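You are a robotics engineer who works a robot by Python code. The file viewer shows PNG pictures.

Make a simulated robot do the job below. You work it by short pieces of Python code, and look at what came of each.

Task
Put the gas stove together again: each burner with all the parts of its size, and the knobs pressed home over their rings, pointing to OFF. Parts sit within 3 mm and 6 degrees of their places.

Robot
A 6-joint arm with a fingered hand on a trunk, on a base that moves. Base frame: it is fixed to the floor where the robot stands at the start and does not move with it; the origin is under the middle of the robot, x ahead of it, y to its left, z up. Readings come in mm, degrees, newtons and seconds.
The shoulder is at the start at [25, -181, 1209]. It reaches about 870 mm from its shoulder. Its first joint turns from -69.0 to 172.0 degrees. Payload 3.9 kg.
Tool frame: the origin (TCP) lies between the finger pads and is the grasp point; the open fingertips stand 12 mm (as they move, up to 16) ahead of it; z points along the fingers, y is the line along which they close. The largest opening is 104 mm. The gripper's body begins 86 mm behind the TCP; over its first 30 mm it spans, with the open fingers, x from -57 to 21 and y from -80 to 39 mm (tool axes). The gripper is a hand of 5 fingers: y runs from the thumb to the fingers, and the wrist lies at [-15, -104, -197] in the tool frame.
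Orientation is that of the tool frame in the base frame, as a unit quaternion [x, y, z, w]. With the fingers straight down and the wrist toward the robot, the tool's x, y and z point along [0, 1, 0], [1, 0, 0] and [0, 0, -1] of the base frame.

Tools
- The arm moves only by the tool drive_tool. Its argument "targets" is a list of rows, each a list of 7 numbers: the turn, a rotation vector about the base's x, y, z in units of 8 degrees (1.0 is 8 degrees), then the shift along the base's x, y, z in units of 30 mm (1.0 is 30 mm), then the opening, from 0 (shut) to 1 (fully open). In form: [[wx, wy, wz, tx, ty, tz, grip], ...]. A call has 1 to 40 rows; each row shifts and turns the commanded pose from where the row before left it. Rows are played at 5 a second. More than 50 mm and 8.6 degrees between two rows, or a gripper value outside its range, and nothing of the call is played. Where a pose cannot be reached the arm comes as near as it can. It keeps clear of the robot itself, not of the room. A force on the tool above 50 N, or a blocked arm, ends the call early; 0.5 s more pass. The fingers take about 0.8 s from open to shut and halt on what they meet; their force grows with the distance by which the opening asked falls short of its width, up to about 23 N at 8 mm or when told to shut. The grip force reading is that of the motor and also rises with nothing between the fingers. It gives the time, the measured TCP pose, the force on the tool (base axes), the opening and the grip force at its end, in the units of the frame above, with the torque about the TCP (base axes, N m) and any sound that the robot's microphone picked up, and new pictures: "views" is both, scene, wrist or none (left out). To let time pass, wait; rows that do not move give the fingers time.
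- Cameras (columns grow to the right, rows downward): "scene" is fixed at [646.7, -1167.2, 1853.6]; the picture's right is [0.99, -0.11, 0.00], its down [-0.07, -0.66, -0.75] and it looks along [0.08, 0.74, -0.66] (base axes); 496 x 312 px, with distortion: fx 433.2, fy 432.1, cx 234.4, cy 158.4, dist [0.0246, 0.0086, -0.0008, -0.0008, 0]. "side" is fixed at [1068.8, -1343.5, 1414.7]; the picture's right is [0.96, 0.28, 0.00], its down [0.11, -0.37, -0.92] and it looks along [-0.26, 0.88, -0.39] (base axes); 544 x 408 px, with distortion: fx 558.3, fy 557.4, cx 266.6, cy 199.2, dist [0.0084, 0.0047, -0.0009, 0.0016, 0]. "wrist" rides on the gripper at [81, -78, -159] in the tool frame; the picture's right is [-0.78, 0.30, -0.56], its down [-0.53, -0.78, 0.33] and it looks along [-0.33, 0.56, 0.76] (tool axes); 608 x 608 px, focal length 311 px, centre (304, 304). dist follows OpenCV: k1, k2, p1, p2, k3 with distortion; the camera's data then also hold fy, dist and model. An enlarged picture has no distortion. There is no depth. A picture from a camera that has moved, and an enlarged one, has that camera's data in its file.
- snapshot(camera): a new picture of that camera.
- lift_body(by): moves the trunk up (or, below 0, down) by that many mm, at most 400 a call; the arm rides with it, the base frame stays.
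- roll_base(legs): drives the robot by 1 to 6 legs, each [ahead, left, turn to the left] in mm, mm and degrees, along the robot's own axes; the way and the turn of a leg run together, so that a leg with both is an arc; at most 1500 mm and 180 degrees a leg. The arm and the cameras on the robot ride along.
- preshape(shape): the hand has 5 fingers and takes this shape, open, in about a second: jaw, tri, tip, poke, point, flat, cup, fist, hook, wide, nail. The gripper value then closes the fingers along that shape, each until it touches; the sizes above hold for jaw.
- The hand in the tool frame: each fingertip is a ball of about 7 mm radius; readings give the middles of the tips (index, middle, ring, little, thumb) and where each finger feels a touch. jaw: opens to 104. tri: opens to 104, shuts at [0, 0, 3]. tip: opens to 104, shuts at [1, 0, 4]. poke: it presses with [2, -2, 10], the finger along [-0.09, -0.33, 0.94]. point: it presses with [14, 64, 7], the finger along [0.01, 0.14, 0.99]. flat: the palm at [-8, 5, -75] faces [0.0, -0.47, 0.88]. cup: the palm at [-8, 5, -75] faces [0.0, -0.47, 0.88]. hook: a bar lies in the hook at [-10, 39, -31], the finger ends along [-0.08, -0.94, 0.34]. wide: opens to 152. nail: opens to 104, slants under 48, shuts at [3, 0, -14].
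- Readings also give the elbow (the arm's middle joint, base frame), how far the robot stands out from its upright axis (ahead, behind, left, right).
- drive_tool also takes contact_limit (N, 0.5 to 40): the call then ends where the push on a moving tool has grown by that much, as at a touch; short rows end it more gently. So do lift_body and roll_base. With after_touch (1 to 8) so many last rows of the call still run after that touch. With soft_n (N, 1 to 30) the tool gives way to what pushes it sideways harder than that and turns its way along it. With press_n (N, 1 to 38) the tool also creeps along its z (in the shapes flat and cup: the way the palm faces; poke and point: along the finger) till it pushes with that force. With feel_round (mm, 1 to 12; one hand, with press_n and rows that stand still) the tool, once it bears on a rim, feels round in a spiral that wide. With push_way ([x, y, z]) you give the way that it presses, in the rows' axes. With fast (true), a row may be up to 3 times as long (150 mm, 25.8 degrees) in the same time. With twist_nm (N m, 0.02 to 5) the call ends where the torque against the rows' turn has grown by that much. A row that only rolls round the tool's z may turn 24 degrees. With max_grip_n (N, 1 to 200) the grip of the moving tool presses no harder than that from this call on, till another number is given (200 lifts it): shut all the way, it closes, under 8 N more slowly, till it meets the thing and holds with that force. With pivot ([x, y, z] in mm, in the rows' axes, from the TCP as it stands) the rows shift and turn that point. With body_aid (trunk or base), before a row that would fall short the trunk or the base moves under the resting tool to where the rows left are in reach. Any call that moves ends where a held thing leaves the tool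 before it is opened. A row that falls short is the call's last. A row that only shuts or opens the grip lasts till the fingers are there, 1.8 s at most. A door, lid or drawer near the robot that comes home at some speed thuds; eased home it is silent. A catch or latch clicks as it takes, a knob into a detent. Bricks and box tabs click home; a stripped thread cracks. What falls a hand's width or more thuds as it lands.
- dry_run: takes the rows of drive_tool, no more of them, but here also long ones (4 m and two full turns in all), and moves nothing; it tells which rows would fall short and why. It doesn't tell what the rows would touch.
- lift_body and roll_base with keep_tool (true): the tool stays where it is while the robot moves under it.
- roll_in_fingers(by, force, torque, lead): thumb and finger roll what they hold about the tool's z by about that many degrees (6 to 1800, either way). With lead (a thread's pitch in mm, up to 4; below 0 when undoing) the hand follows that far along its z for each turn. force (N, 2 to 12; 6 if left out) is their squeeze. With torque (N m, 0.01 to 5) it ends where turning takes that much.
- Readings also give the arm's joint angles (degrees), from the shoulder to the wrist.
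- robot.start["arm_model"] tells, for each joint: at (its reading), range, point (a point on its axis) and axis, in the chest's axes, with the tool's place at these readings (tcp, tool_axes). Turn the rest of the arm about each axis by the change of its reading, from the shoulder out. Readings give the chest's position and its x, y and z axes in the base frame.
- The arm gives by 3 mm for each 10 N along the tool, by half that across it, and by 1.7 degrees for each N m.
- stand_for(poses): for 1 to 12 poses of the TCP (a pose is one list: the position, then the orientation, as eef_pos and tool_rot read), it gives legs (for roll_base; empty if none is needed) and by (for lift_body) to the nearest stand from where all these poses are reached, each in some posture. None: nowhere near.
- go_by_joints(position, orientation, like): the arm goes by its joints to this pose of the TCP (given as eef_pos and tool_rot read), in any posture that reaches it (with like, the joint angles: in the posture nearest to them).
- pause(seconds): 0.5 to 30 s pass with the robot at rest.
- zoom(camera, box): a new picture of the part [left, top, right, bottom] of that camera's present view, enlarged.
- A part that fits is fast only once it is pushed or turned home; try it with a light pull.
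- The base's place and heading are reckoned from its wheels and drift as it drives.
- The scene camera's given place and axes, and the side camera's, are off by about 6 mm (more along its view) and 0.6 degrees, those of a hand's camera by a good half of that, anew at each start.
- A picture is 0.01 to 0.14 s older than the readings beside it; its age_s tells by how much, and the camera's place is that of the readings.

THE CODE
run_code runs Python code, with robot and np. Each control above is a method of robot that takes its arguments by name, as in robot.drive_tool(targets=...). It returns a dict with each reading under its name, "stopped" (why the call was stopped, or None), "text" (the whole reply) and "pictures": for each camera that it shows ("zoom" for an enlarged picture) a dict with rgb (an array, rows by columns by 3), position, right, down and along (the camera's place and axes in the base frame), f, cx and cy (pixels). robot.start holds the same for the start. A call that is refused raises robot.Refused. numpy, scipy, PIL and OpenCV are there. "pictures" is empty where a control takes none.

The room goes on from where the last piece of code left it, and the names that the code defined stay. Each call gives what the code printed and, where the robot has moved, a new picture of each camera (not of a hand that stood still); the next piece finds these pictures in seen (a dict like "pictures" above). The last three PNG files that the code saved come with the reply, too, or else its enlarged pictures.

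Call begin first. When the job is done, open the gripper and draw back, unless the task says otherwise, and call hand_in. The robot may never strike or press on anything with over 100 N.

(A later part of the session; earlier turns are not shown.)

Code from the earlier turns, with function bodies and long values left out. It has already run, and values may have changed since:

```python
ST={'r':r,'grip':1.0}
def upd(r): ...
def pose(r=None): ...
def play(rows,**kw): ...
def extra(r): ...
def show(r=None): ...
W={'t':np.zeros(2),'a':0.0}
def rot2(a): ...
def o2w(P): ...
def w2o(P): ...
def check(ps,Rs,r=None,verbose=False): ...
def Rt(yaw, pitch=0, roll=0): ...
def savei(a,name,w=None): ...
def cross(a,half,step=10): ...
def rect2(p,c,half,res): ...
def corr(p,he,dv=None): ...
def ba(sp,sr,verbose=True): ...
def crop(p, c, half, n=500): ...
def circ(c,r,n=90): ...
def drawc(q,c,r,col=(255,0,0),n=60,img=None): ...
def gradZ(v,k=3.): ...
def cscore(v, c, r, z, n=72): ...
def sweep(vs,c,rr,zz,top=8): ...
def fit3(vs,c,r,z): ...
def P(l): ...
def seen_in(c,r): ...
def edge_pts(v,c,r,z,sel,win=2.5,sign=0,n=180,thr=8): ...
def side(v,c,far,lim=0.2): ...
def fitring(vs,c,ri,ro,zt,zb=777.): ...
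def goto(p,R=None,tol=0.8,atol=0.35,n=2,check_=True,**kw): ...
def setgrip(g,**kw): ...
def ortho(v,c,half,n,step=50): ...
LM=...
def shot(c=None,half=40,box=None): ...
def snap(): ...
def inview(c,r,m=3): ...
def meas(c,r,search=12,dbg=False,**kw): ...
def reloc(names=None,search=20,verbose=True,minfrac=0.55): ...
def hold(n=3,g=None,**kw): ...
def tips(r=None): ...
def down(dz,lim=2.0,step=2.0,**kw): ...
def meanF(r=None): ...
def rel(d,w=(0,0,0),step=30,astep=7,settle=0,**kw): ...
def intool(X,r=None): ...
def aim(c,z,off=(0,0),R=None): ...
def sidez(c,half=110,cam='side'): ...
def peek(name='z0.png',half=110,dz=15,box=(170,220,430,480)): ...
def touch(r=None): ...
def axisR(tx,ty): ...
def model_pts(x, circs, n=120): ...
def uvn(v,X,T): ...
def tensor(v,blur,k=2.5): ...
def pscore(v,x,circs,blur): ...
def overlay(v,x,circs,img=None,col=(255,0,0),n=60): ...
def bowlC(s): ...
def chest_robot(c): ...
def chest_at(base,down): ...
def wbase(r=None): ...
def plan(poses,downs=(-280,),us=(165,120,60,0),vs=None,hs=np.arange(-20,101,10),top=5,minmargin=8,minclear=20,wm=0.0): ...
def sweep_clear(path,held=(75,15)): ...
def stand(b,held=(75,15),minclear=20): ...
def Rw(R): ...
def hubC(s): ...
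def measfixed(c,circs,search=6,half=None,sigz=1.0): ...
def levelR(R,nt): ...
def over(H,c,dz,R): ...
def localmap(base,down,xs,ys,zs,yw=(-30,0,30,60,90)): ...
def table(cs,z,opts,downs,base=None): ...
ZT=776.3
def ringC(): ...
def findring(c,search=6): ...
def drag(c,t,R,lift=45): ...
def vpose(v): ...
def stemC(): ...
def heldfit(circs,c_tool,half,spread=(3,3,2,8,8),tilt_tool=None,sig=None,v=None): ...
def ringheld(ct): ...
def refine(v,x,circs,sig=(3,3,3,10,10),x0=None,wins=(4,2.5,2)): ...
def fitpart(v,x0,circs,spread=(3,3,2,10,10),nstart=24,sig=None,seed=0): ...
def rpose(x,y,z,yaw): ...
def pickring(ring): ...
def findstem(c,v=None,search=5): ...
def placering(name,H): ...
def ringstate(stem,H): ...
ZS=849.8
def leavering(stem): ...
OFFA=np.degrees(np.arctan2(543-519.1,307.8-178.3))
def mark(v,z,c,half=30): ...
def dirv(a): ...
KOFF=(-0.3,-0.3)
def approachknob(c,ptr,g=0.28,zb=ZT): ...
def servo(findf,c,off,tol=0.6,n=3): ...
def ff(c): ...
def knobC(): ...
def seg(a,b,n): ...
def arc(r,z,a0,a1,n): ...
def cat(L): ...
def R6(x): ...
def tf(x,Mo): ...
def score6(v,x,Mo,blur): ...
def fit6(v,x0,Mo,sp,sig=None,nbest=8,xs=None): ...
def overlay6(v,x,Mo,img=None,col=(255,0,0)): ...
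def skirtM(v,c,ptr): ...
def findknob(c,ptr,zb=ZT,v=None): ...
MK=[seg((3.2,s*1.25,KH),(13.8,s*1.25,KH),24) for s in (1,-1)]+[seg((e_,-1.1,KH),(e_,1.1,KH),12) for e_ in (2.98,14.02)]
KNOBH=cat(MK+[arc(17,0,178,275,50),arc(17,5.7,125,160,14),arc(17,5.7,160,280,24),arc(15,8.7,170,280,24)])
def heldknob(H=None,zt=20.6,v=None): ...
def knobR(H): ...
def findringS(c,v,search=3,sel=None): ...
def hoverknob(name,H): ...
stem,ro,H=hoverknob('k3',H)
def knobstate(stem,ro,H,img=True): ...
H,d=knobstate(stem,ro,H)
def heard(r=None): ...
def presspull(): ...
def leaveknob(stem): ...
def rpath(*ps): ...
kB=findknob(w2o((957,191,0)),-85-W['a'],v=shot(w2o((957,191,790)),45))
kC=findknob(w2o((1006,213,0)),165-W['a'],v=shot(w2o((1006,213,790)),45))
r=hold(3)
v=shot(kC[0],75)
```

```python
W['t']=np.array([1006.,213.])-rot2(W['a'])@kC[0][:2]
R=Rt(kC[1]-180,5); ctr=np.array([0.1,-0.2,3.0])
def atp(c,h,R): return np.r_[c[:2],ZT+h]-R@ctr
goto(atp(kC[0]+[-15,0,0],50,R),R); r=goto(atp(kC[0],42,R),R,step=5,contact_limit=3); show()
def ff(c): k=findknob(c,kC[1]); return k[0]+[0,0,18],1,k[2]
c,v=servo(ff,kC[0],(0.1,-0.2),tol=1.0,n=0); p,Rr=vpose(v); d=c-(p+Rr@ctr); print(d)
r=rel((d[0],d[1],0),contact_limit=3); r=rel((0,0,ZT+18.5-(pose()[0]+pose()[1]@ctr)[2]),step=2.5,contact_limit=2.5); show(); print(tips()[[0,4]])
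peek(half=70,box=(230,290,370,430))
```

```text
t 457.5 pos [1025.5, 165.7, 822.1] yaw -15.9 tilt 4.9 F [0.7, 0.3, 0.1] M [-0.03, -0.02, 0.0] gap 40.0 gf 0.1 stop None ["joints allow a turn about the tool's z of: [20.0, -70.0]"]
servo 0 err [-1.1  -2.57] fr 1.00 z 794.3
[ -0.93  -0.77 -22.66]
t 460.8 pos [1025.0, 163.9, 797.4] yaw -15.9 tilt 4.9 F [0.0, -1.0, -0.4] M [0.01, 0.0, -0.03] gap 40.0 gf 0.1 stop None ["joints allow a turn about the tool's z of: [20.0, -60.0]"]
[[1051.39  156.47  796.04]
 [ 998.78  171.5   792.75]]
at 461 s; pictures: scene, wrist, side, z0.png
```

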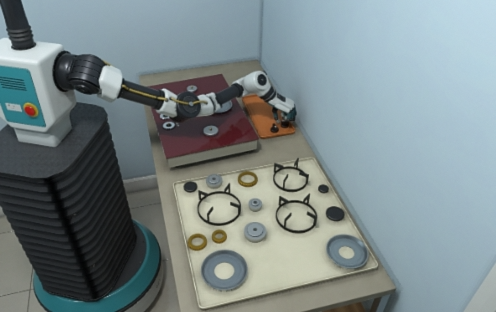

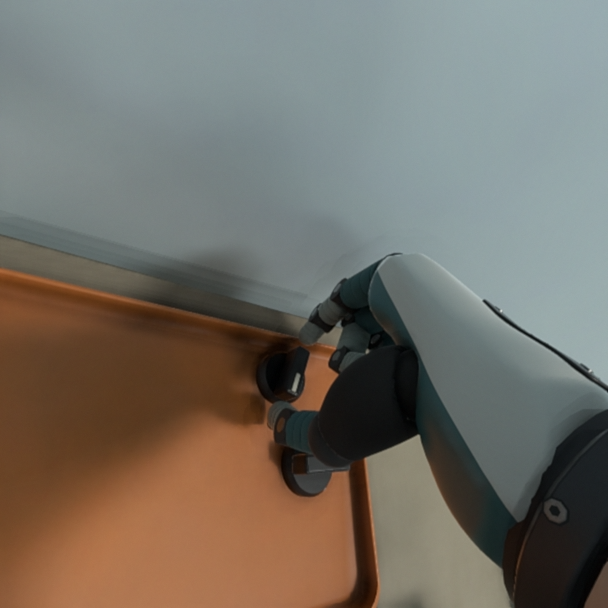

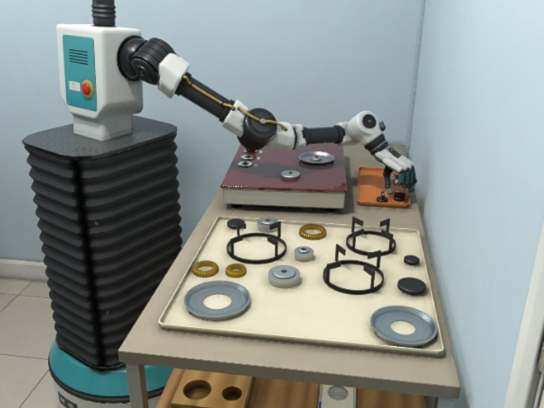

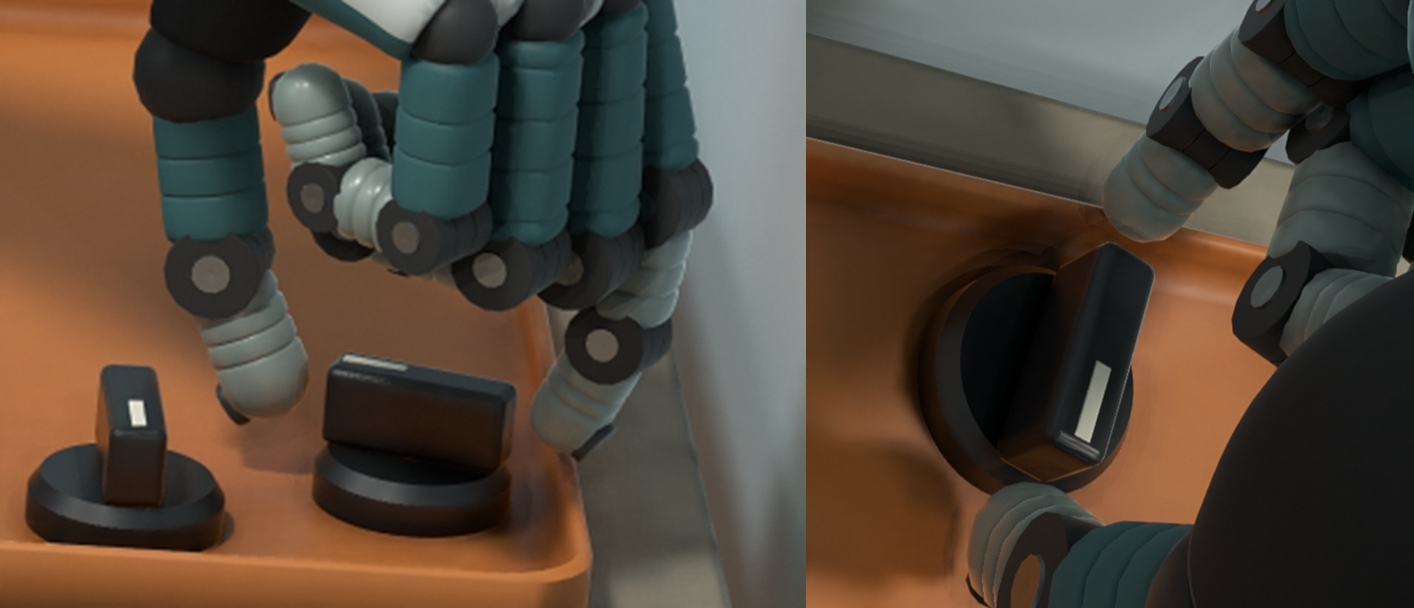

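```python
r=play([[0]*6+[g] for g in (0.33,0.2,0.2,0.2)],max_grip_n=8); show()
if r['finger_gap']>25:
    h0=(pose()[0]+pose()[1]@ctr)[2]-ZT
    rel((-2,0,6),step=3); rel((-10,8,14),step=8); show()
    tg=w2o((955,320,0)); R1=Rw(Rt(20,5)); R2=Rw(Rt(75,5))
    goto(atp(tg,h0+15,R1),R1,n=0,step=20); goto(atp(tg,h0+6,R2),R2,n=0,astep=5); show()
    r=down(10,lim=2.5,step=1); show(); print((pose()[0]+pose()[1]@ctr)[2]-ZT,h0)
    peek(half=70,box=(230,290,370,430))
```

```text
t 462.4 pos [1025.0, 164.2, 797.7] yaw -15.9 tilt 5.0 F [0.0, -0.9, 1.3] M [0.02, 0.02, 0.01] gap 28.7 gf 8.4 stop None ['mean force: [0.07, -0.02, 0.22]', 'touch: [[-0.2, 16.8, 3.1], -, -, -, [-0.6, -15.5, 3.6]]', "joints allow a turn about the tool's z of: [20.0, -60.0]"]
t 464.5 pos [1012.8, 171.7, 816.4] yaw -16.2 tilt 5.0 F [-0.2, 0.2, 0.2] M [0.01, 0.02, 0.0] gap 28.6 gf 8.1 stop None ['touch: [[-0.5, 15.9, 3.4], -, -, -, [0.5, -16.1, 3.6]]', "joints allow a turn about the tool's z of: [30.0, -70.0]"]
Traceback (most recent call last):
  File "code80", line 7, in <module>
    goto(atp(tg,h0+15,R1),R1,n=0,step=20); goto(atp(tg,h0+6,R2),R2,n=0,astep=5); show()
                                           ~~~~^^^^^^^^^^^^^^^^^^^^^^^^^^^^^^^^
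  File "code23", line 5, in goto
    r=go(p,R,**kw) if check_ else mv(p,R,**kw)
      ~~^^^^^^^^^^
  File "code15", line 5, in go
    if E>2 or C<minclear: raise RuntimeError('path bad err %.1f margin %.0f clear %.0f'%(E,M,C))
                          ^^^^^^^^^^^^^^^^^^^^^^^^^^^^^^^^^^^^^^^^^^^^^^^^^^^^^^^^^^^^^^^^^^^^^^
RuntimeError: path bad err 11.8 margin 28 clear 49
at 466 s; pictures: scene, wrist, side
```

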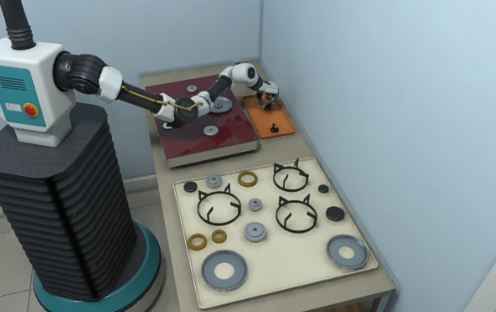

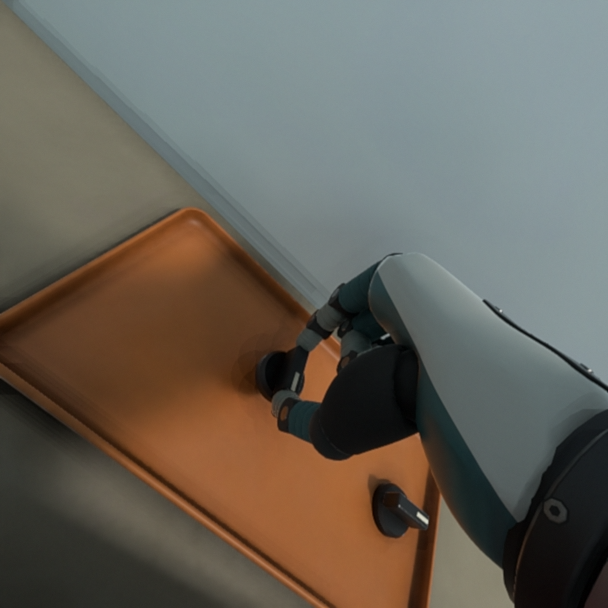

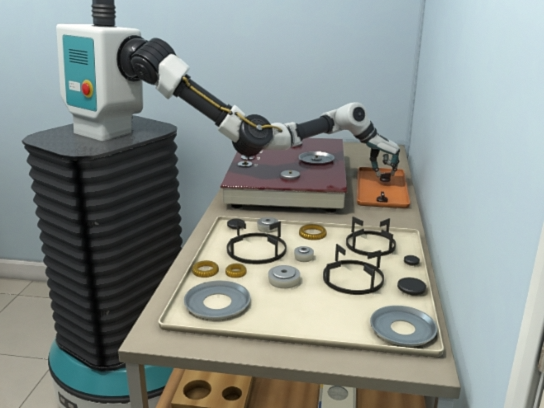

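```python
for tgw,yw in [((945,300),72),((940,295),70),((940,295),65),((935,290),60)]:
    tg=w2o((*tgw,0)); R2=Rw(Rt(yw,5)); o=check([atp(tg,h0+6,R2),atp(tg,h0-2,R2)],[R2,R2]); print(tgw,yw,[np.round(k[:3],1) for k in o])
    if max(k[0] for k in o)<0.5: break
goto(atp(tg,h0+6,R2),R2,n=0,astep=5); show()
r=down(10,lim=2.5,step=1); show(); print((pose()[0]+pose()[1]@ctr)[2]-ZT,h0)
if abs((pose()[0]+pose()[1]@ctr)[2]-ZT-h0)<2.5:
    rel((0,0,0.5)); setgrip(0.4); hold(2); rel((0,0,20),step=5); rel((0,0,35))
    kC=findknob(tg,yw+180-W['a']); print(kC[0],kC[1],o2w(kC[0]))
peek(half=70,dz=-40,box=(200,290,370,460))
```

```text
(945, 300) 72 [array([ 0. , 39.4, 48.6]), array([ 0. , 36.8, 55.3])]
t 469.1 pos [969.4, 253.6, 803.9] yaw 68.9 tilt 5.4 F [1.2, 0.6, -0.1] M [-0.01, -0.02, -0.01] gap 28.6 gf 7.4 stop None ['touch: [[-0.3, 16.3, 2.9], -, -, -, [-0.5, -16.3, 2.7]]', "joints allow a turn about the tool's z of: [120.0, 0.0]"]
t 471.4 pos [970.0, 253.6, 797.6] yaw 68.9 tilt 5.2 F [0.1, -0.4, 1.7] M [-0.05, 0.0, -0.06] gap 29.0 gf 7.8 stop stopped in row 9: the force on the tool changed by as much as was asked; the commanded pose now lies on the row's line, as far along as the tool got ['touch: [[-0.2, 16.2, 3.6], -, -, -, [-1.2, -15.5, 2.7]]', "joints allow a turn about the tool's z of: [110.0, 0.0]", "stopped in row 9: the force on the tool changed by as much as was asked; the commanded pose now lies on the row's line, as far along as the tool got"]
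18.294347646069355 18.394177563922767
[969.01 254.03 776.3 ] 249.46359794736009 [946.11 299.08 776.3 ]
at 477 s; pictures: scene, wrist, side, z0.png
```

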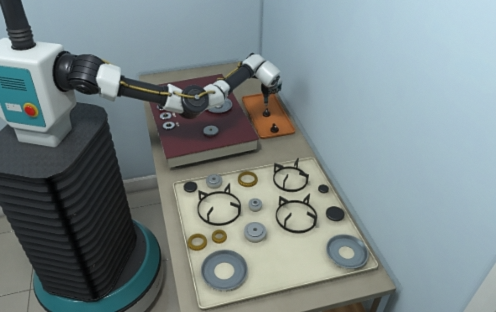

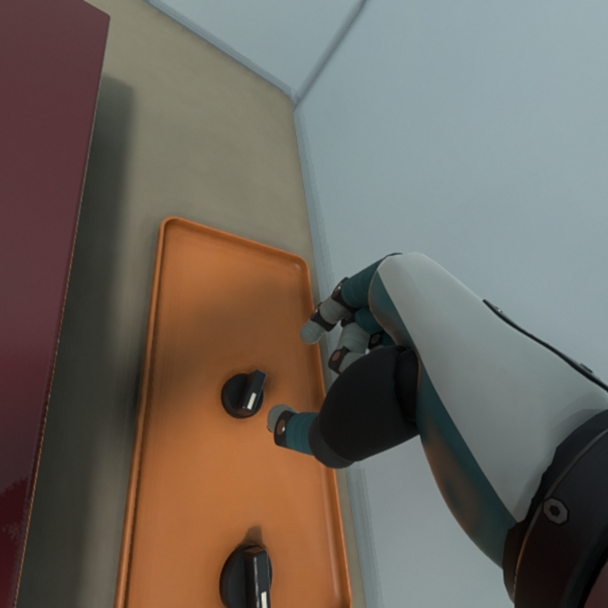

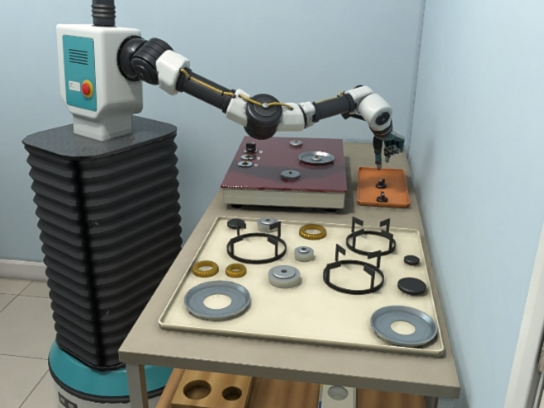

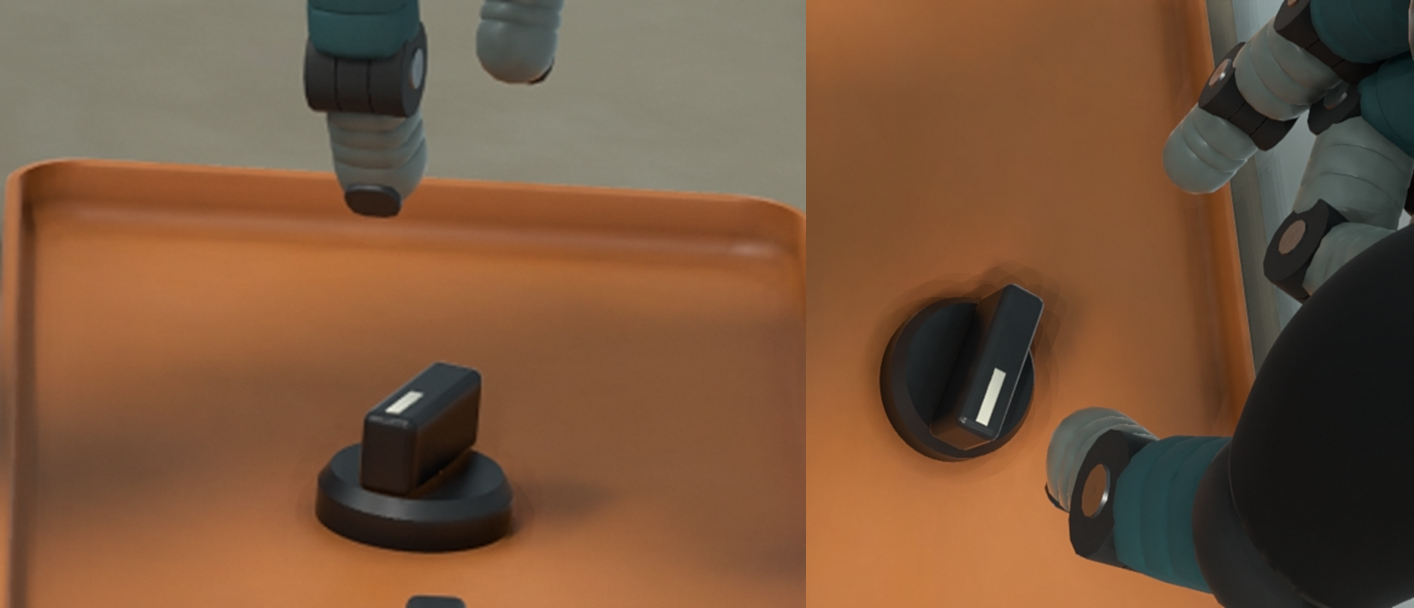

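```python
def pickknob(c,ptr):
    kc,kp=approachknob(c,ptr)
    r=play([[0]*6+[g] for g in (0.2,0.14,0.0,0.0)],max_grip_n=18); show()
    if not 7<r['finger_gap']<13: raise RuntimeError('grip')
    rel((0,0,10),step=3); rel((0,0,30),step=10); H=heldknob(); return H
goto(np.r_[kC[0][:2],860],Rw(Rt(20)),n=0); upd(robot.preshape(shape='tri')); ST['grip']=1
H=pickknob(kC[0],kC[1]-360)
p,R=pose(); goto((p[0]-30,p[1]+20,925),Rw(Rt(20)),n=0)
stand((45,-320,82),held=(65,22)); reloc(['hubS','hubM','hubL'],search=30); H=heldknob(H)
stem,ro,H=hoverknob('k2',H); show()
```

```text
servo 2 err [0.42 0.34] fr 1.00 z 776.3
t 489.5 pos [970.1, 251.9, 798.2] yaw -20.5 tilt 0.3 F [-0.6, 0.1, 0.4] M [0.01, -0.03, 0.01] gap 27.2 gf 0.1 stop None ["joints allow a turn about the tool's z of: [20.0, -90.0]"]
servo 2 err [0.18 1.52] fr 1.00 z 776.3
t 492.9 pos [967.9, 253.0, 797.9] yaw -20.5 tilt 0.3 F [0.2, 0.6, 0.0] M [0.01, 0.0, 0.0] gap 5.9 gf 18.3 stop None ['mean force: [-0.04, 0.1, 0.05]', 'touch: [[8.4, 4.2, 3.7], [-9.3, 5.1, 3.7], -, -, [-0.4, -4.9, 2.8]]', "joints allow a turn about the tool's z of: [20.0, -90.0]"]
Traceback (most recent call last):
  File "code82", line 8, in <module>
    H=pickknob(kC[0],kC[1]-360)
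  File "code82", line 5, in pickknob
    if not 7<r['finger_gap']<13: raise RuntimeError('grip')
                                 ^^^^^^^^^^^^^^^^^^^^^^^^^^
RuntimeError: grip
at 493 s; pictures: scene, wrist, side, 955_zoom.png, 958_zoom.png, 961_zoom.png
```

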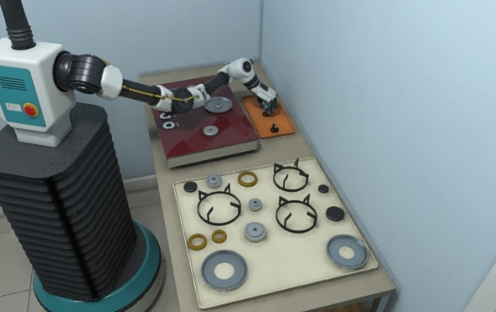

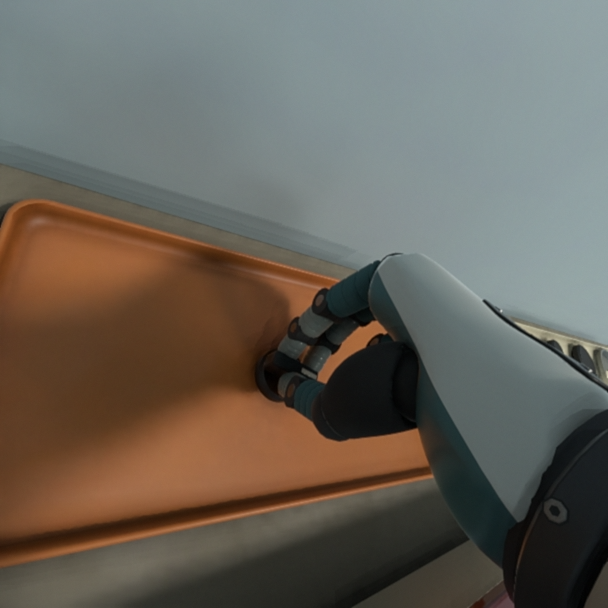

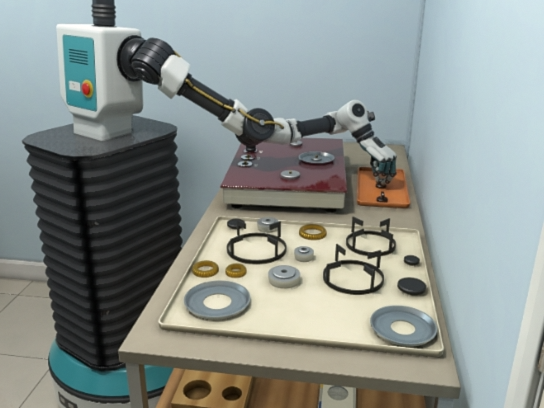

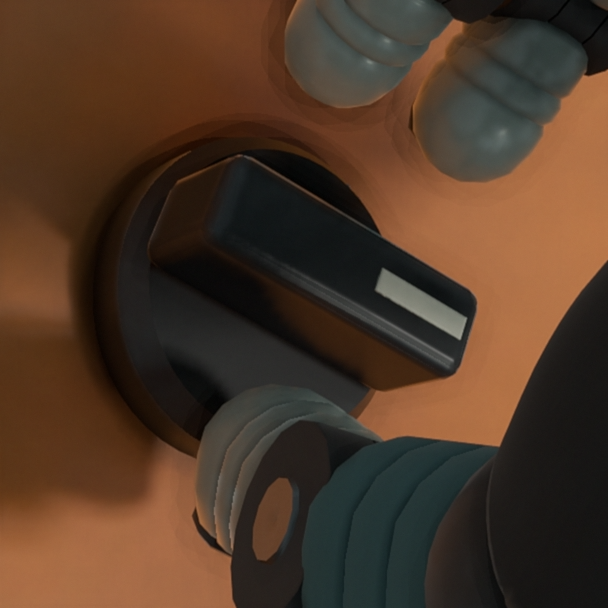

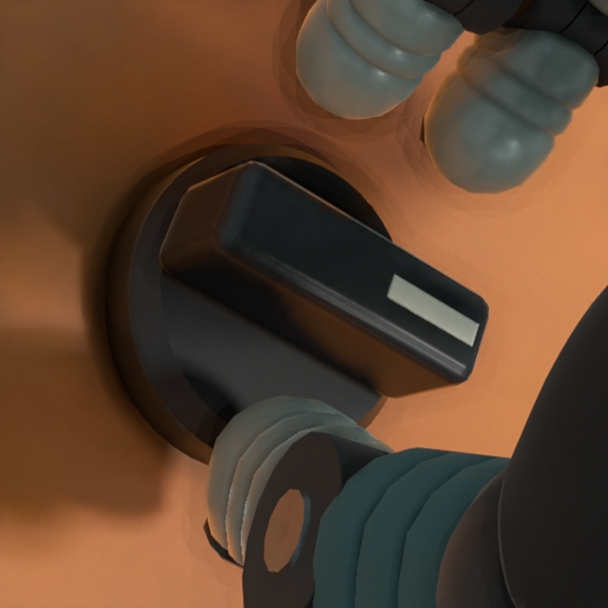

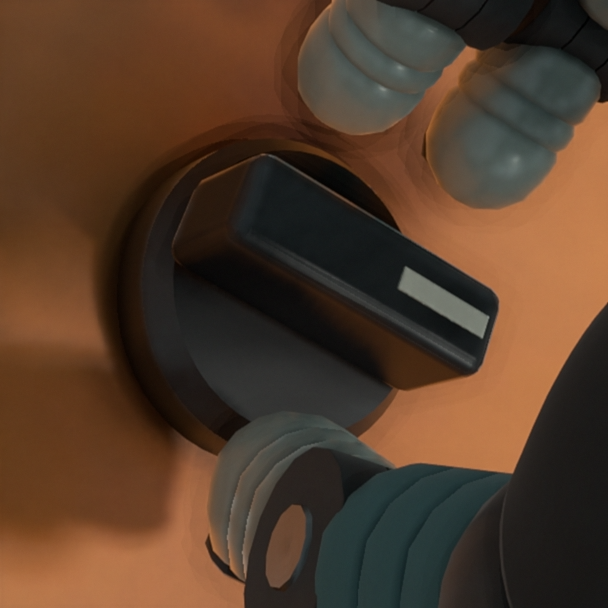

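```python
def pickknob(c,ptr):
    kc,kp=approachknob(c,ptr)
    r=play([[0]*6+[g] for g in (0.2,0.14,0.0,0.0)],max_grip_n=18); show()
    if not 4<r['finger_gap']<13: raise RuntimeError('grip')
    rel((0,0,10),step=3); rel((0,0,30),step=10); H=heldknob(); return H
rel((0,0,10),step=3); rel((0,0,30),step=10); H=heldknob()
p,R=pose(); goto((p[0]-30,p[1]+20,925),Rw(Rt(20)),n=0)
stand((45,-320,82),held=(65,22)); reloc(['hubS','hubM','hubL'],search=30); H=heldknob(H)
stem,ro,H=hoverknob('k2',H); show()
```

```text
knob [-0.3  -0.06 20.39] n_tool [0.009, 0.047, -0.999] tilt 0.6 3.0 ptr(odom) -107.8 fr 0.88
stand [  40.8 -325.    81.8] u -5 sweep 40 40 None gap 5.0 gf 17.6
reloc ['hubS', 'hubL'] t [-11.14   0.05] a 3.44 res [0.05 0.05]
knob [ 0.13 -0.52 20.37] n_tool [0.001, 0.053, -0.999] tilt -1.4 2.1 ptr(odom) -57.1 fr 0.84
reloc ['r1', 'r2', 'r3'] t [-10.02   0.66] a 3.32 res [0.09 0.59 0.59]
ring [554.68 211.13 850.45] 0.74 stem-ring [ 0.42 -0.62  0.01] 0.58
knob [-0.21 -0.42 20.43] n_tool [0.012, 0.043, -0.999] tilt 0.4 -0.6 ptr(odom) 3.8 fr 0.79
knob [-0.78 -0.47 20.45] n_tool [0.004, 0.05, -0.999] tilt -0.3 0.1 ptr(odom) 7.2 fr 0.83
knob-stem [ 0.45  0.4  11.6 ] 0.78
knob [-0.87 -0.55 20.44] n_tool [0.001, 0.048, -0.999] tilt -0.1 0.3 ptr(odom) 7.8 fr 0.85
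knob-stem [ 0.76  0.1  11.81] 0.85
knob [-0.87 -0.58 20.43] n_tool [0.0, 0.049, -0.999] tilt -0.2 0.3 ptr(odom) 7.8 fr 0.86
knob-stem [ 0.76 -0.   11.84] 0.87
knob [-0.87 -0.59 20.42] n_tool [0.001, 0.049, -0.999] tilt -0.2 0.2 ptr(odom) 7.8 fr 0.86
knob-stem [-0.03 -0.32 13.58] 0.90
t 509.0 pos [554.4, 209.6, 885.1] yaw 96.4 tilt 2.8 F [-0.1, 0.4, 0.3] M [-0.02, 0.0, -0.02] gap 5.3 gf 18.1 stop None ['touch: [[7.4, 5.3, 4.4], [-8.9, 5.4, 2.8], -, -, [-0.2, -4.7, 3.4]]', "joints allow a turn about the tool's z of: [130.0, -40.0]"]
at 509 s; pictures: scene, wrist, side, z0.png
```

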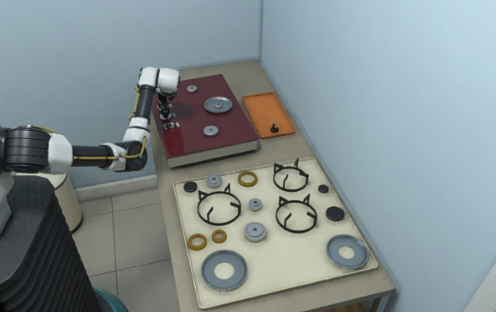

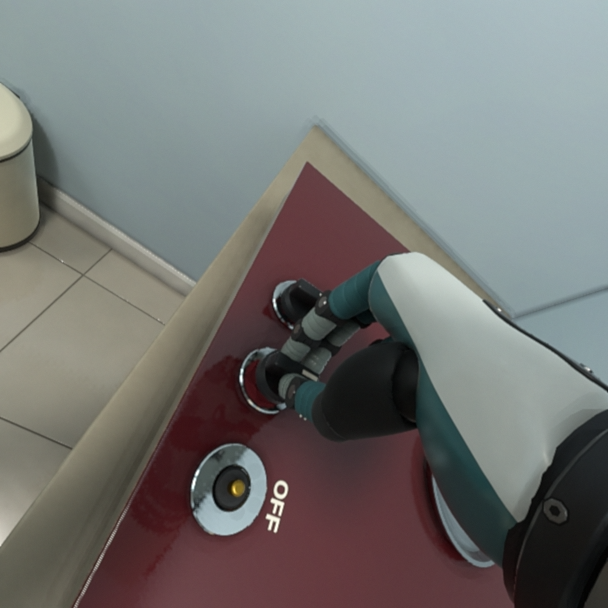

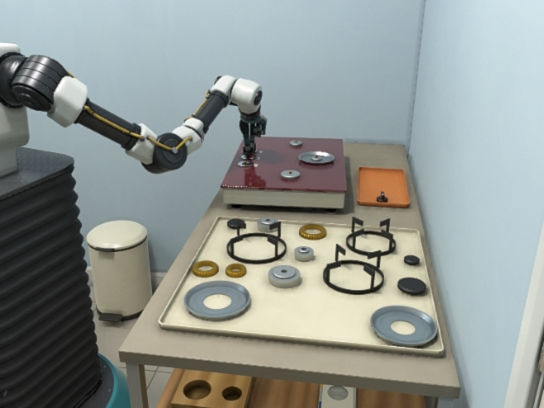

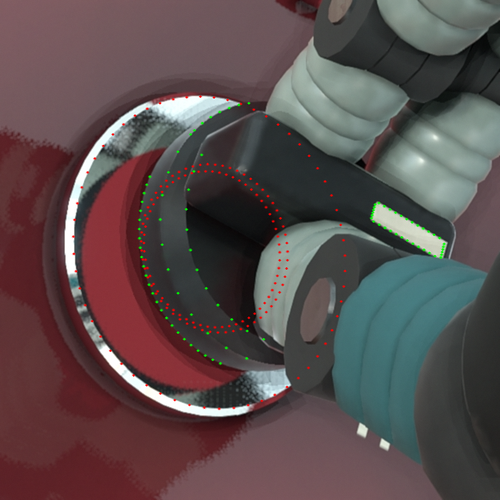

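```python
def pushknob(stem,ro,H):
    r=down(15,lim=3,step=0.8); show(); H,d=knobstate(stem,ro,H)
    if d[2]>6.5: print('not in'); return False
    presspull(); savei(leaveknob(stem),'z0.png',450); return True
pushknob(stem,ro,H)
```

```text
t 512.5 pos [554.2, 210.9, 874.9] yaw 96.4 tilt 2.8 F [0.7, 1.2, 0.9] M [0.0, 0.0, 0.0] gap 4.5 gf 18.1 stop stopped in row 15: the force on the tool changed by as much as was asked; the commanded pose now lies on the row's line, as far along as the tool got ['touch: [[8.5, 4.3, 2.9], [-8.4, 6.2, 4.0], -, -, [-1.3, -4.8, 3.6]]', "joints allow a turn about the tool's z of: [130.0, -40.0]", 'heard: snap', "stopped in row 15: the force on the tool changed by as much as was asked; the commanded pose now lies on the row's line, as far along as the tool got"]
knob [-0.35 -0.93 20.34] n_tool [-0.016, 0.067, -0.998] tilt -1.3 1.2 ptr(odom) 13.5 fr 0.85
knob-stem [-0.08  0.33  4.01] 0.90
press 874.7 [0.95 3.42 2.12] []
press 874.6 [1.86 3.93 3.45] []
press 874.4 [1.43 1.   4.75] []
press 875.7 [ 0.98 -0.09  6.87] []
press 875.7 [2.16 1.49 6.65] []
press 875.6 [2.07 1.79 7.71] []
press 875.5 [ 1.34 -0.24  8.57] []
press 875.0 [3.41 0.68 9.46] []
pull 875.7 [2.81 3.3  0.14] []
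pull 875.8 [ 2.32  2.29 -0.94] []
pull 875.9 [ 3.05  3.79 -1.05] []
pull 876.0 [ 3.    5.02 -2.66] []
knob left: pointer(world) 15.8 fit [554.41 210.91 855.61  -0.6    0.12  12.51] 0.87 vs ring [ 0.28 -0.57  5.52]
at 533 s; pictures: scene, wrist, side, z0.png
```

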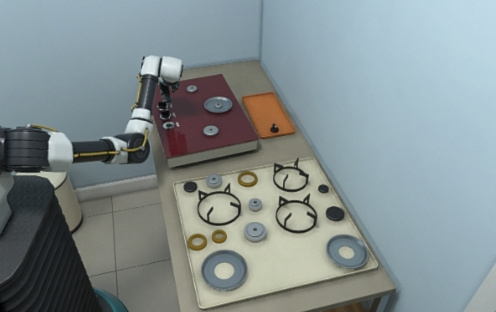

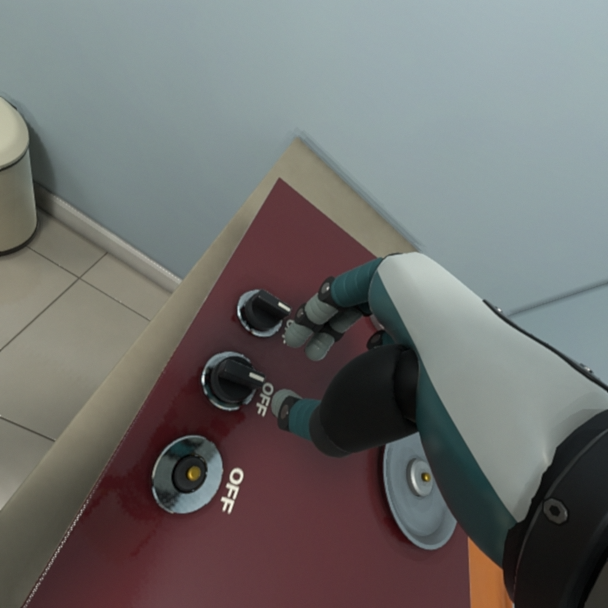

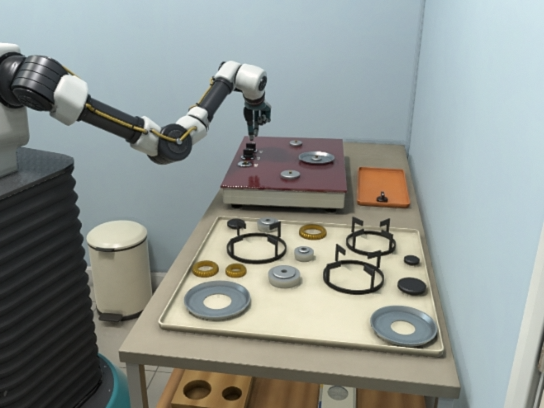

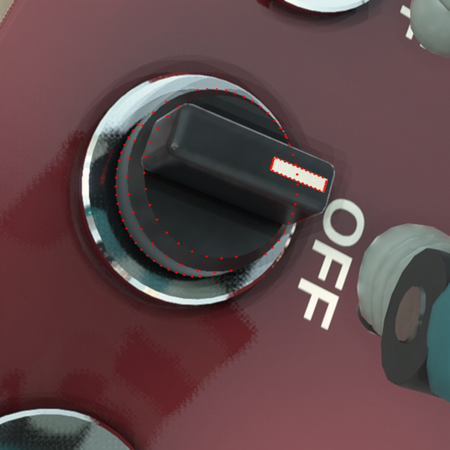

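```python
def knobangles(names=('k1','k2','k3')):
    out={}
    for n in names:
        c=w2o(np.r_[LM[n][:2],ZS])
        if inview(c+[0,0,20],20)<1: continue
        k=findknob(c,OFFA-W['a'],ZS+5.2,shot(c+[0,0,18],28))
        if k: out[n]=round(k[1]+W['a']-OFFA,1)
    return out
goto(w2o((575,225,935)),Rw(Rt(60)),n=0); reloc(['r1','r2','r3','hubM','hubS'],search=6,minfrac=0.45); print(knobangles())
c=w2o((540,243,ZS)); v=shot(c+[0,0,15],110); savei(np.hstack([ortho(v,c,100,600,step=500),ortho(v,c+[0,0,28.8],100,600,step=500)]),'z0.png')
```

```text
reloc ['r1', 'r2', 'r3', 'hubM'] t [-6.72 -0.86] a 3.50 res [0.51 0.47 0.45 0.6 ]
{'k2': np.float64(5.5), 'k3': np.float64(1.6)}
at 534 s; pictures: scene, wrist, side, z0.png
```

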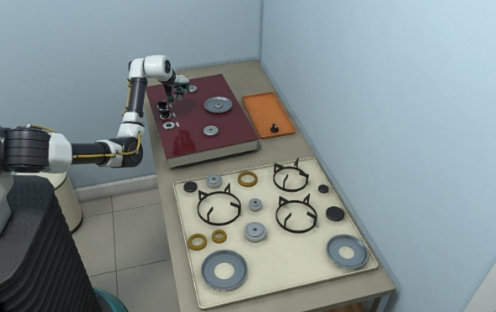

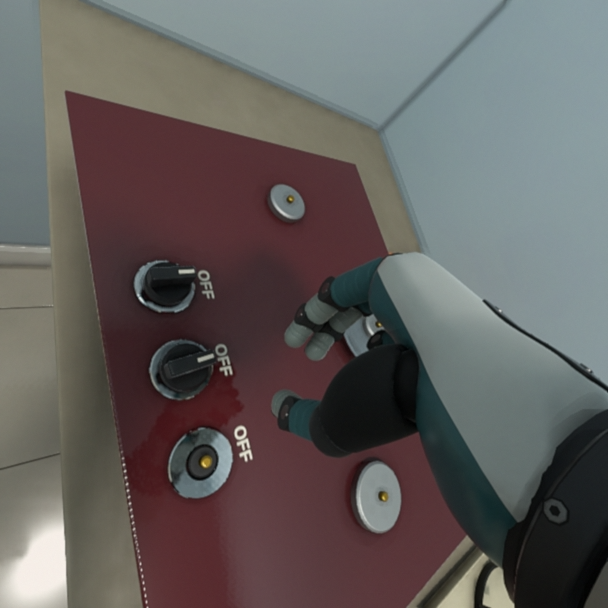

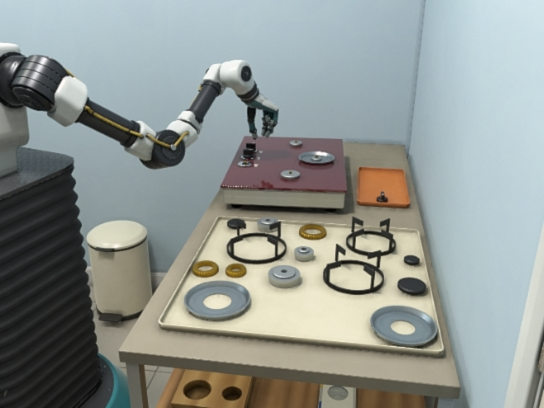

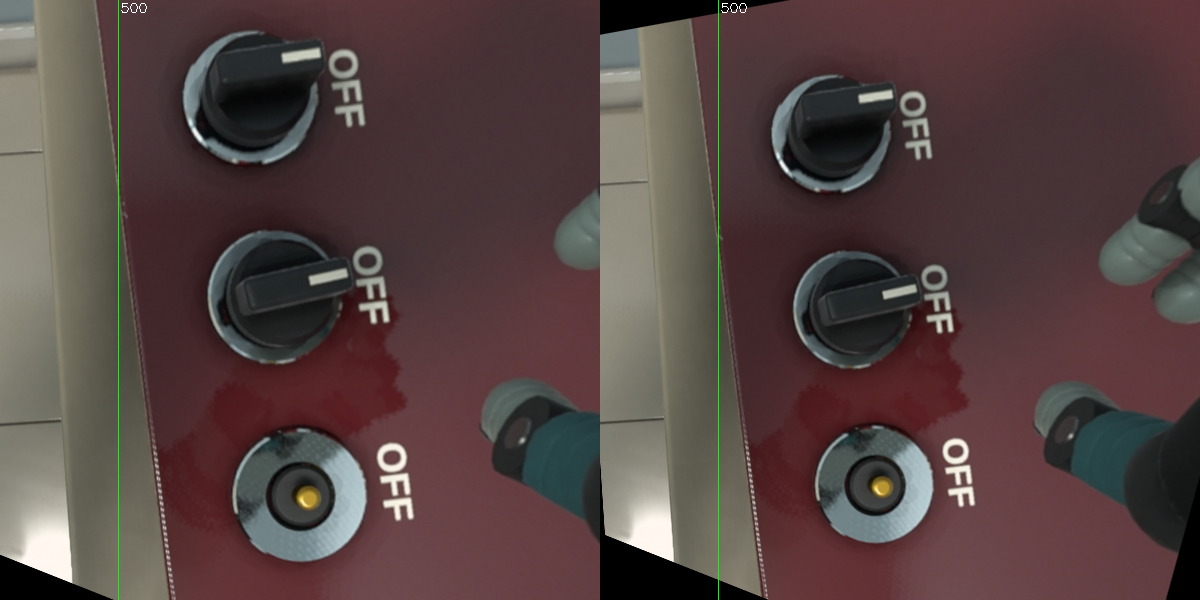

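```python
c=w2o(np.r_[LM['k2'][:2],ZS]); kc,kp=approachknob(c,OFFA+5.5-W['a'],g=0.25,zb=ZS+5.2)
r=play([[0]*6+[g] for g in (0.2,0.14,0.0,0.0)],max_grip_n=20); show()
def ka(): k=findknob(kc,kp,ZS+5.2); return round(k[1]+W['a']-OFFA,1)
print(ka())
for i in range(6):
    r=rel((0,0,0),w=(0,0,-2),settle=3); a=ka(); print(i,'angle',a,'M',r['moment'],'F',meanF(),heard())
    if a<0.7 or abs(r['moment'][2])>0.15: break
peek(half=70,box=(230,290,370,430))
```

```text
Traceback (most recent call last):
  File "code86", line 2, in <module>
    c=w2o(np.r_[LM['k2'][:2],ZS]); kc,kp=approachknob(c,OFFA+5.5-W['a'],g=0.25,zb=ZS+5.2)
                                         ~~~~~~~~~~~~^^^^^^^^^^^^^^^^^^^^^^^^^^^^^^^^^^^^
  File "code70", line 17, in approachknob
    goto(aim(c,zb+40,KOFF,R),R,step=15)
    ~~~~^^^^^^^^^^^^^^^^^^^^^^^^^^^^^^^
  File "code23", line 5, in goto
    r=go(p,R,**kw) if check_ else mv(p,R,**kw)
      ~~^^^^^^^^^^
  File "code15", line 5, in go
    if E>2 or C<minclear: raise RuntimeError('path bad err %.1f margin %.0f clear %.0f'%(E,M,C))
                          ^^^^^^^^^^^^^^^^^^^^^^^^^^^^^^^^^^^^^^^^^^^^^^^^^^^^^^^^^^^^^^^^^^^^^^
RuntimeError: path bad err 19.8 margin 6 clear 128
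at 538 s; pictures: scene, wrist, side, 1048_zoom.png
```

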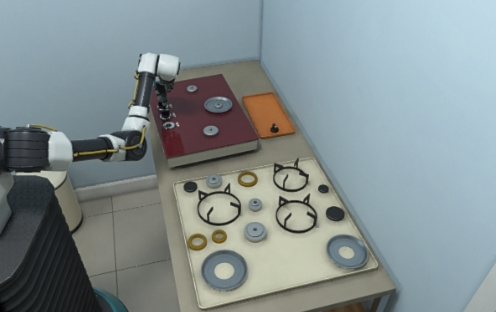

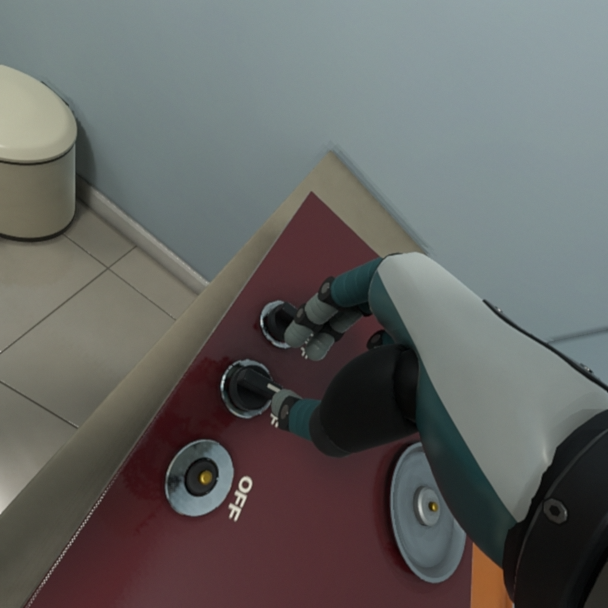

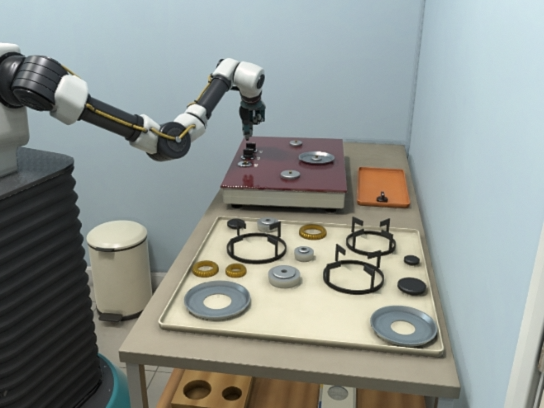

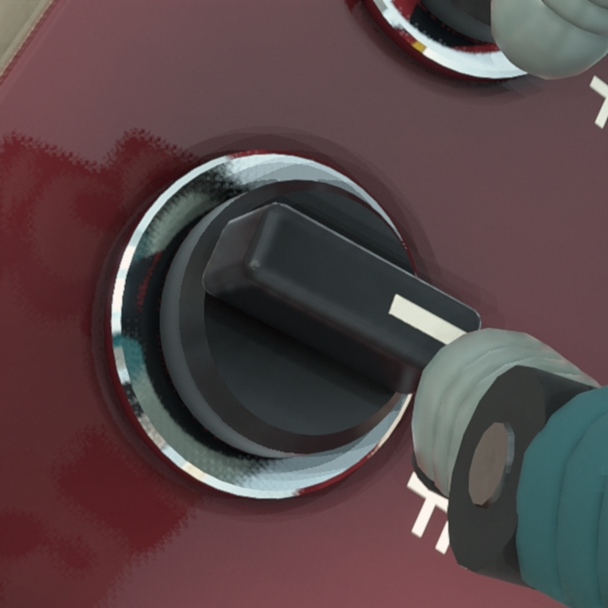

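```python
kp=OFFA+5.5-W['a']; R=Rt(kp+90); kc=w2o(np.r_[LM['k2'][:2],ZS+5.2])
goto(aim(kc,kc[2]+38,KOFF,R),R,step=15); k=findknob(kc,kp,ZS+5.2); print(k[0],k[1],k[3]['L'],k[3]['Wd'],kc); kc=k[0]
def ff(c): k=findknob(c,kp,ZS+5.2); assert abs(k[3]['L']-11)<0.8; return k[0],1,k[2]
kc,v=servo(ff,kc,KOFF,tol=0.9,n=2)
r=rel((0,0,kc[2]+20.6-pose()[0][2]),step=4,contact_limit=3); kc,v=servo(ff,kc,(-0.3,0),tol=0.7,n=2)
r=play([[0]*6+[g] for g in (0.2,0.14,0.0,0.0)],max_grip_n=20); show()
def ka(): k=findknob(kc,kp,ZS+5.2); return round(k[1]+W['a']-OFFA,1)
print(ka())
for i in range(6):
    r=rel((0,0,0),w=(0,0,-2),settle=3); a=ka(); print(i,'angle',a,'M',r['moment'],'F',meanF(),heard())
    if a<0.7 or abs(r['moment'][2])>0.15: break
savei(shot(box=(230,290,370,430))['rgb'],'z0.png',450)
```

```text
[554.34 210.3  855.  ] 12.488913709579066 11.169198029201416 2.4957696264696545 [551.6 210.6 855. ]
servo 2 err [ 0.96 -0.3 ] fr 1.00 z 855.0
servo 1 err [ 0.32 -0.29] fr 1.00 z 855.0
t 544.9 pos [555.0, 211.5, 875.6] yaw 102.2 tilt 0.4 F [0.3, -2.6, -0.1] M [0.01, 0.0, 0.02] gap 11.6 gf 19.5 stop None ['mean force: [0.38, -1.46, 0.1]', 'touch: [[7.7, 5.6, 2.7], [-9.1, 5.9, 2.1], -, -, [0.1, -4.2, 1.0]]', "joints allow a turn about the tool's z of: [130.0, -30.0]"]
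5.5
0 angle 5.4 M [-0.03, 0.0, 0.05] F [ 0.51 -3.59  0.73] []
1 angle 5.4 M [-0.03, -0.02, 0.01] F [ 0.44 -4.64 -0.2 ] []
2 angle 5.5 M [0.0, -0.02, 0.09] F [-0.42 -3.06  0.18] []
3 angle 5.4 M [-0.04, 0.02, 0.07] F [-0.22 -3.61  0.24] []
4 angle 5.5 M [-0.01, -0.03, 0.1] F [ 0.43 -2.58  0.25] []
5 angle 5.4 M [-0.01, -0.03, 0.12] F [ 2.06 -1.37  0.18] []
at 551 s; pictures: scene, wrist, side, z0.png
```

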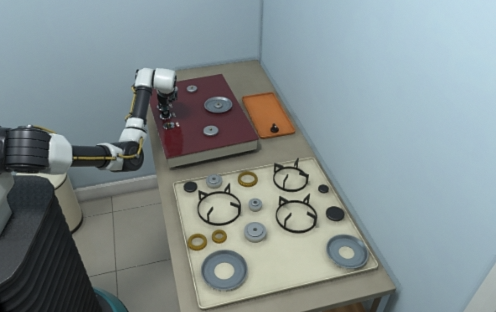

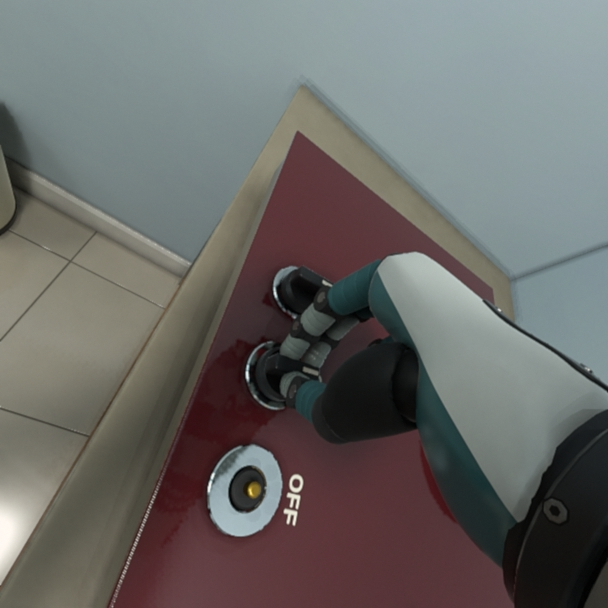

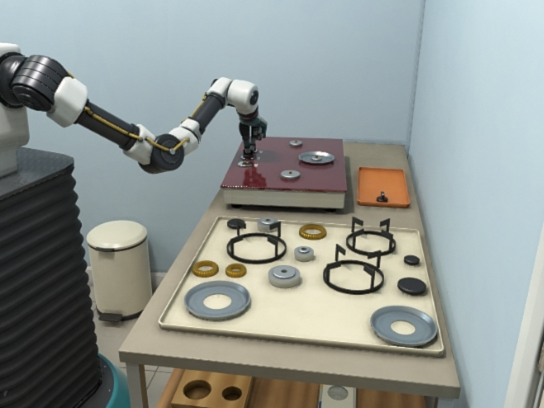

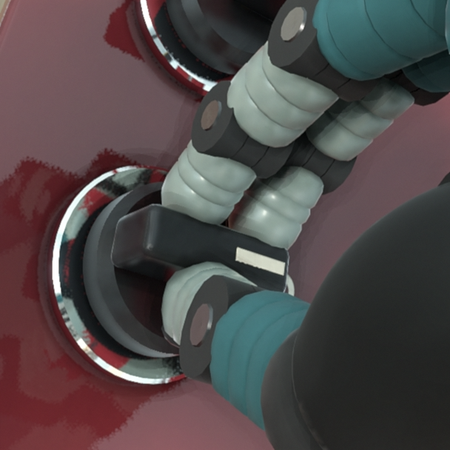

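```python
r=rel((0,0,0),w=(0,0,12),astep=3,settle=3); print(meanF(),r['moment'])
for i in range(16):
    r=rel((0,0,0.9),settle=3); F=meanF(); print(i,r['eef_pos'][2],F,r['finger_gap'],heard(),r['stopped'])
    if F[2]<-13 or heard() or (i>4 and F[2]>-1): break
show(); H=heldknob(); savei(overlay6(H['v'],H['x'],KNOBH),'z0.png',450)
```

```text
[3.53 0.28 0.6 ] [0.01, 0.02, 0.02]
0 876.1 [ 3.09 -0.07 -0.03] 9.7 [] None
1 875.9 [ 2.13 -1.49 -0.19] 10.2 [] None
2 876.1 [ 2.25 -2.26 -1.2 ] 9.9 [] None
3 875.5 [ 2.07 -2.45 -3.22] 9.9 [] None
4 875.6 [ 1.83 -2.64 -4.58] 9.9 [] None
5 875.8 [ 2.33 -2.09 -5.7 ] 9.9 [] None
6 875.8 [ 3.02  0.29 -6.11] 9.8 [] None
7 881.4 [-0.04  0.13  0.09] 10.3 ['heard: pop'] None
t 559.2 pos [555.2, 211.0, 881.4] yaw 102.1 tilt 0.1 F [0.5, 0.5, -0.1] M [0.0, 0.0, 0.04] gap 10.3 gf 20.4 stop None ['mean force: [-0.04, 0.13, 0.09]', 'touch: [[7.7, 7.0, 3.3], [-8.4, 6.0, 1.9], -, -, [1.2, -2.5, 2.2]]', "joints allow a turn about the tool's z of: [130.0, -30.0]", 'heard: pop']
knob [ 0.35  0.98 20.39] n_tool [-0.008, 0.07, -0.998] tilt -4.3 -0.5 ptr(odom) 10.4 fr 0.82
at 559 s; pictures: scene, wrist, side, z0.png
```

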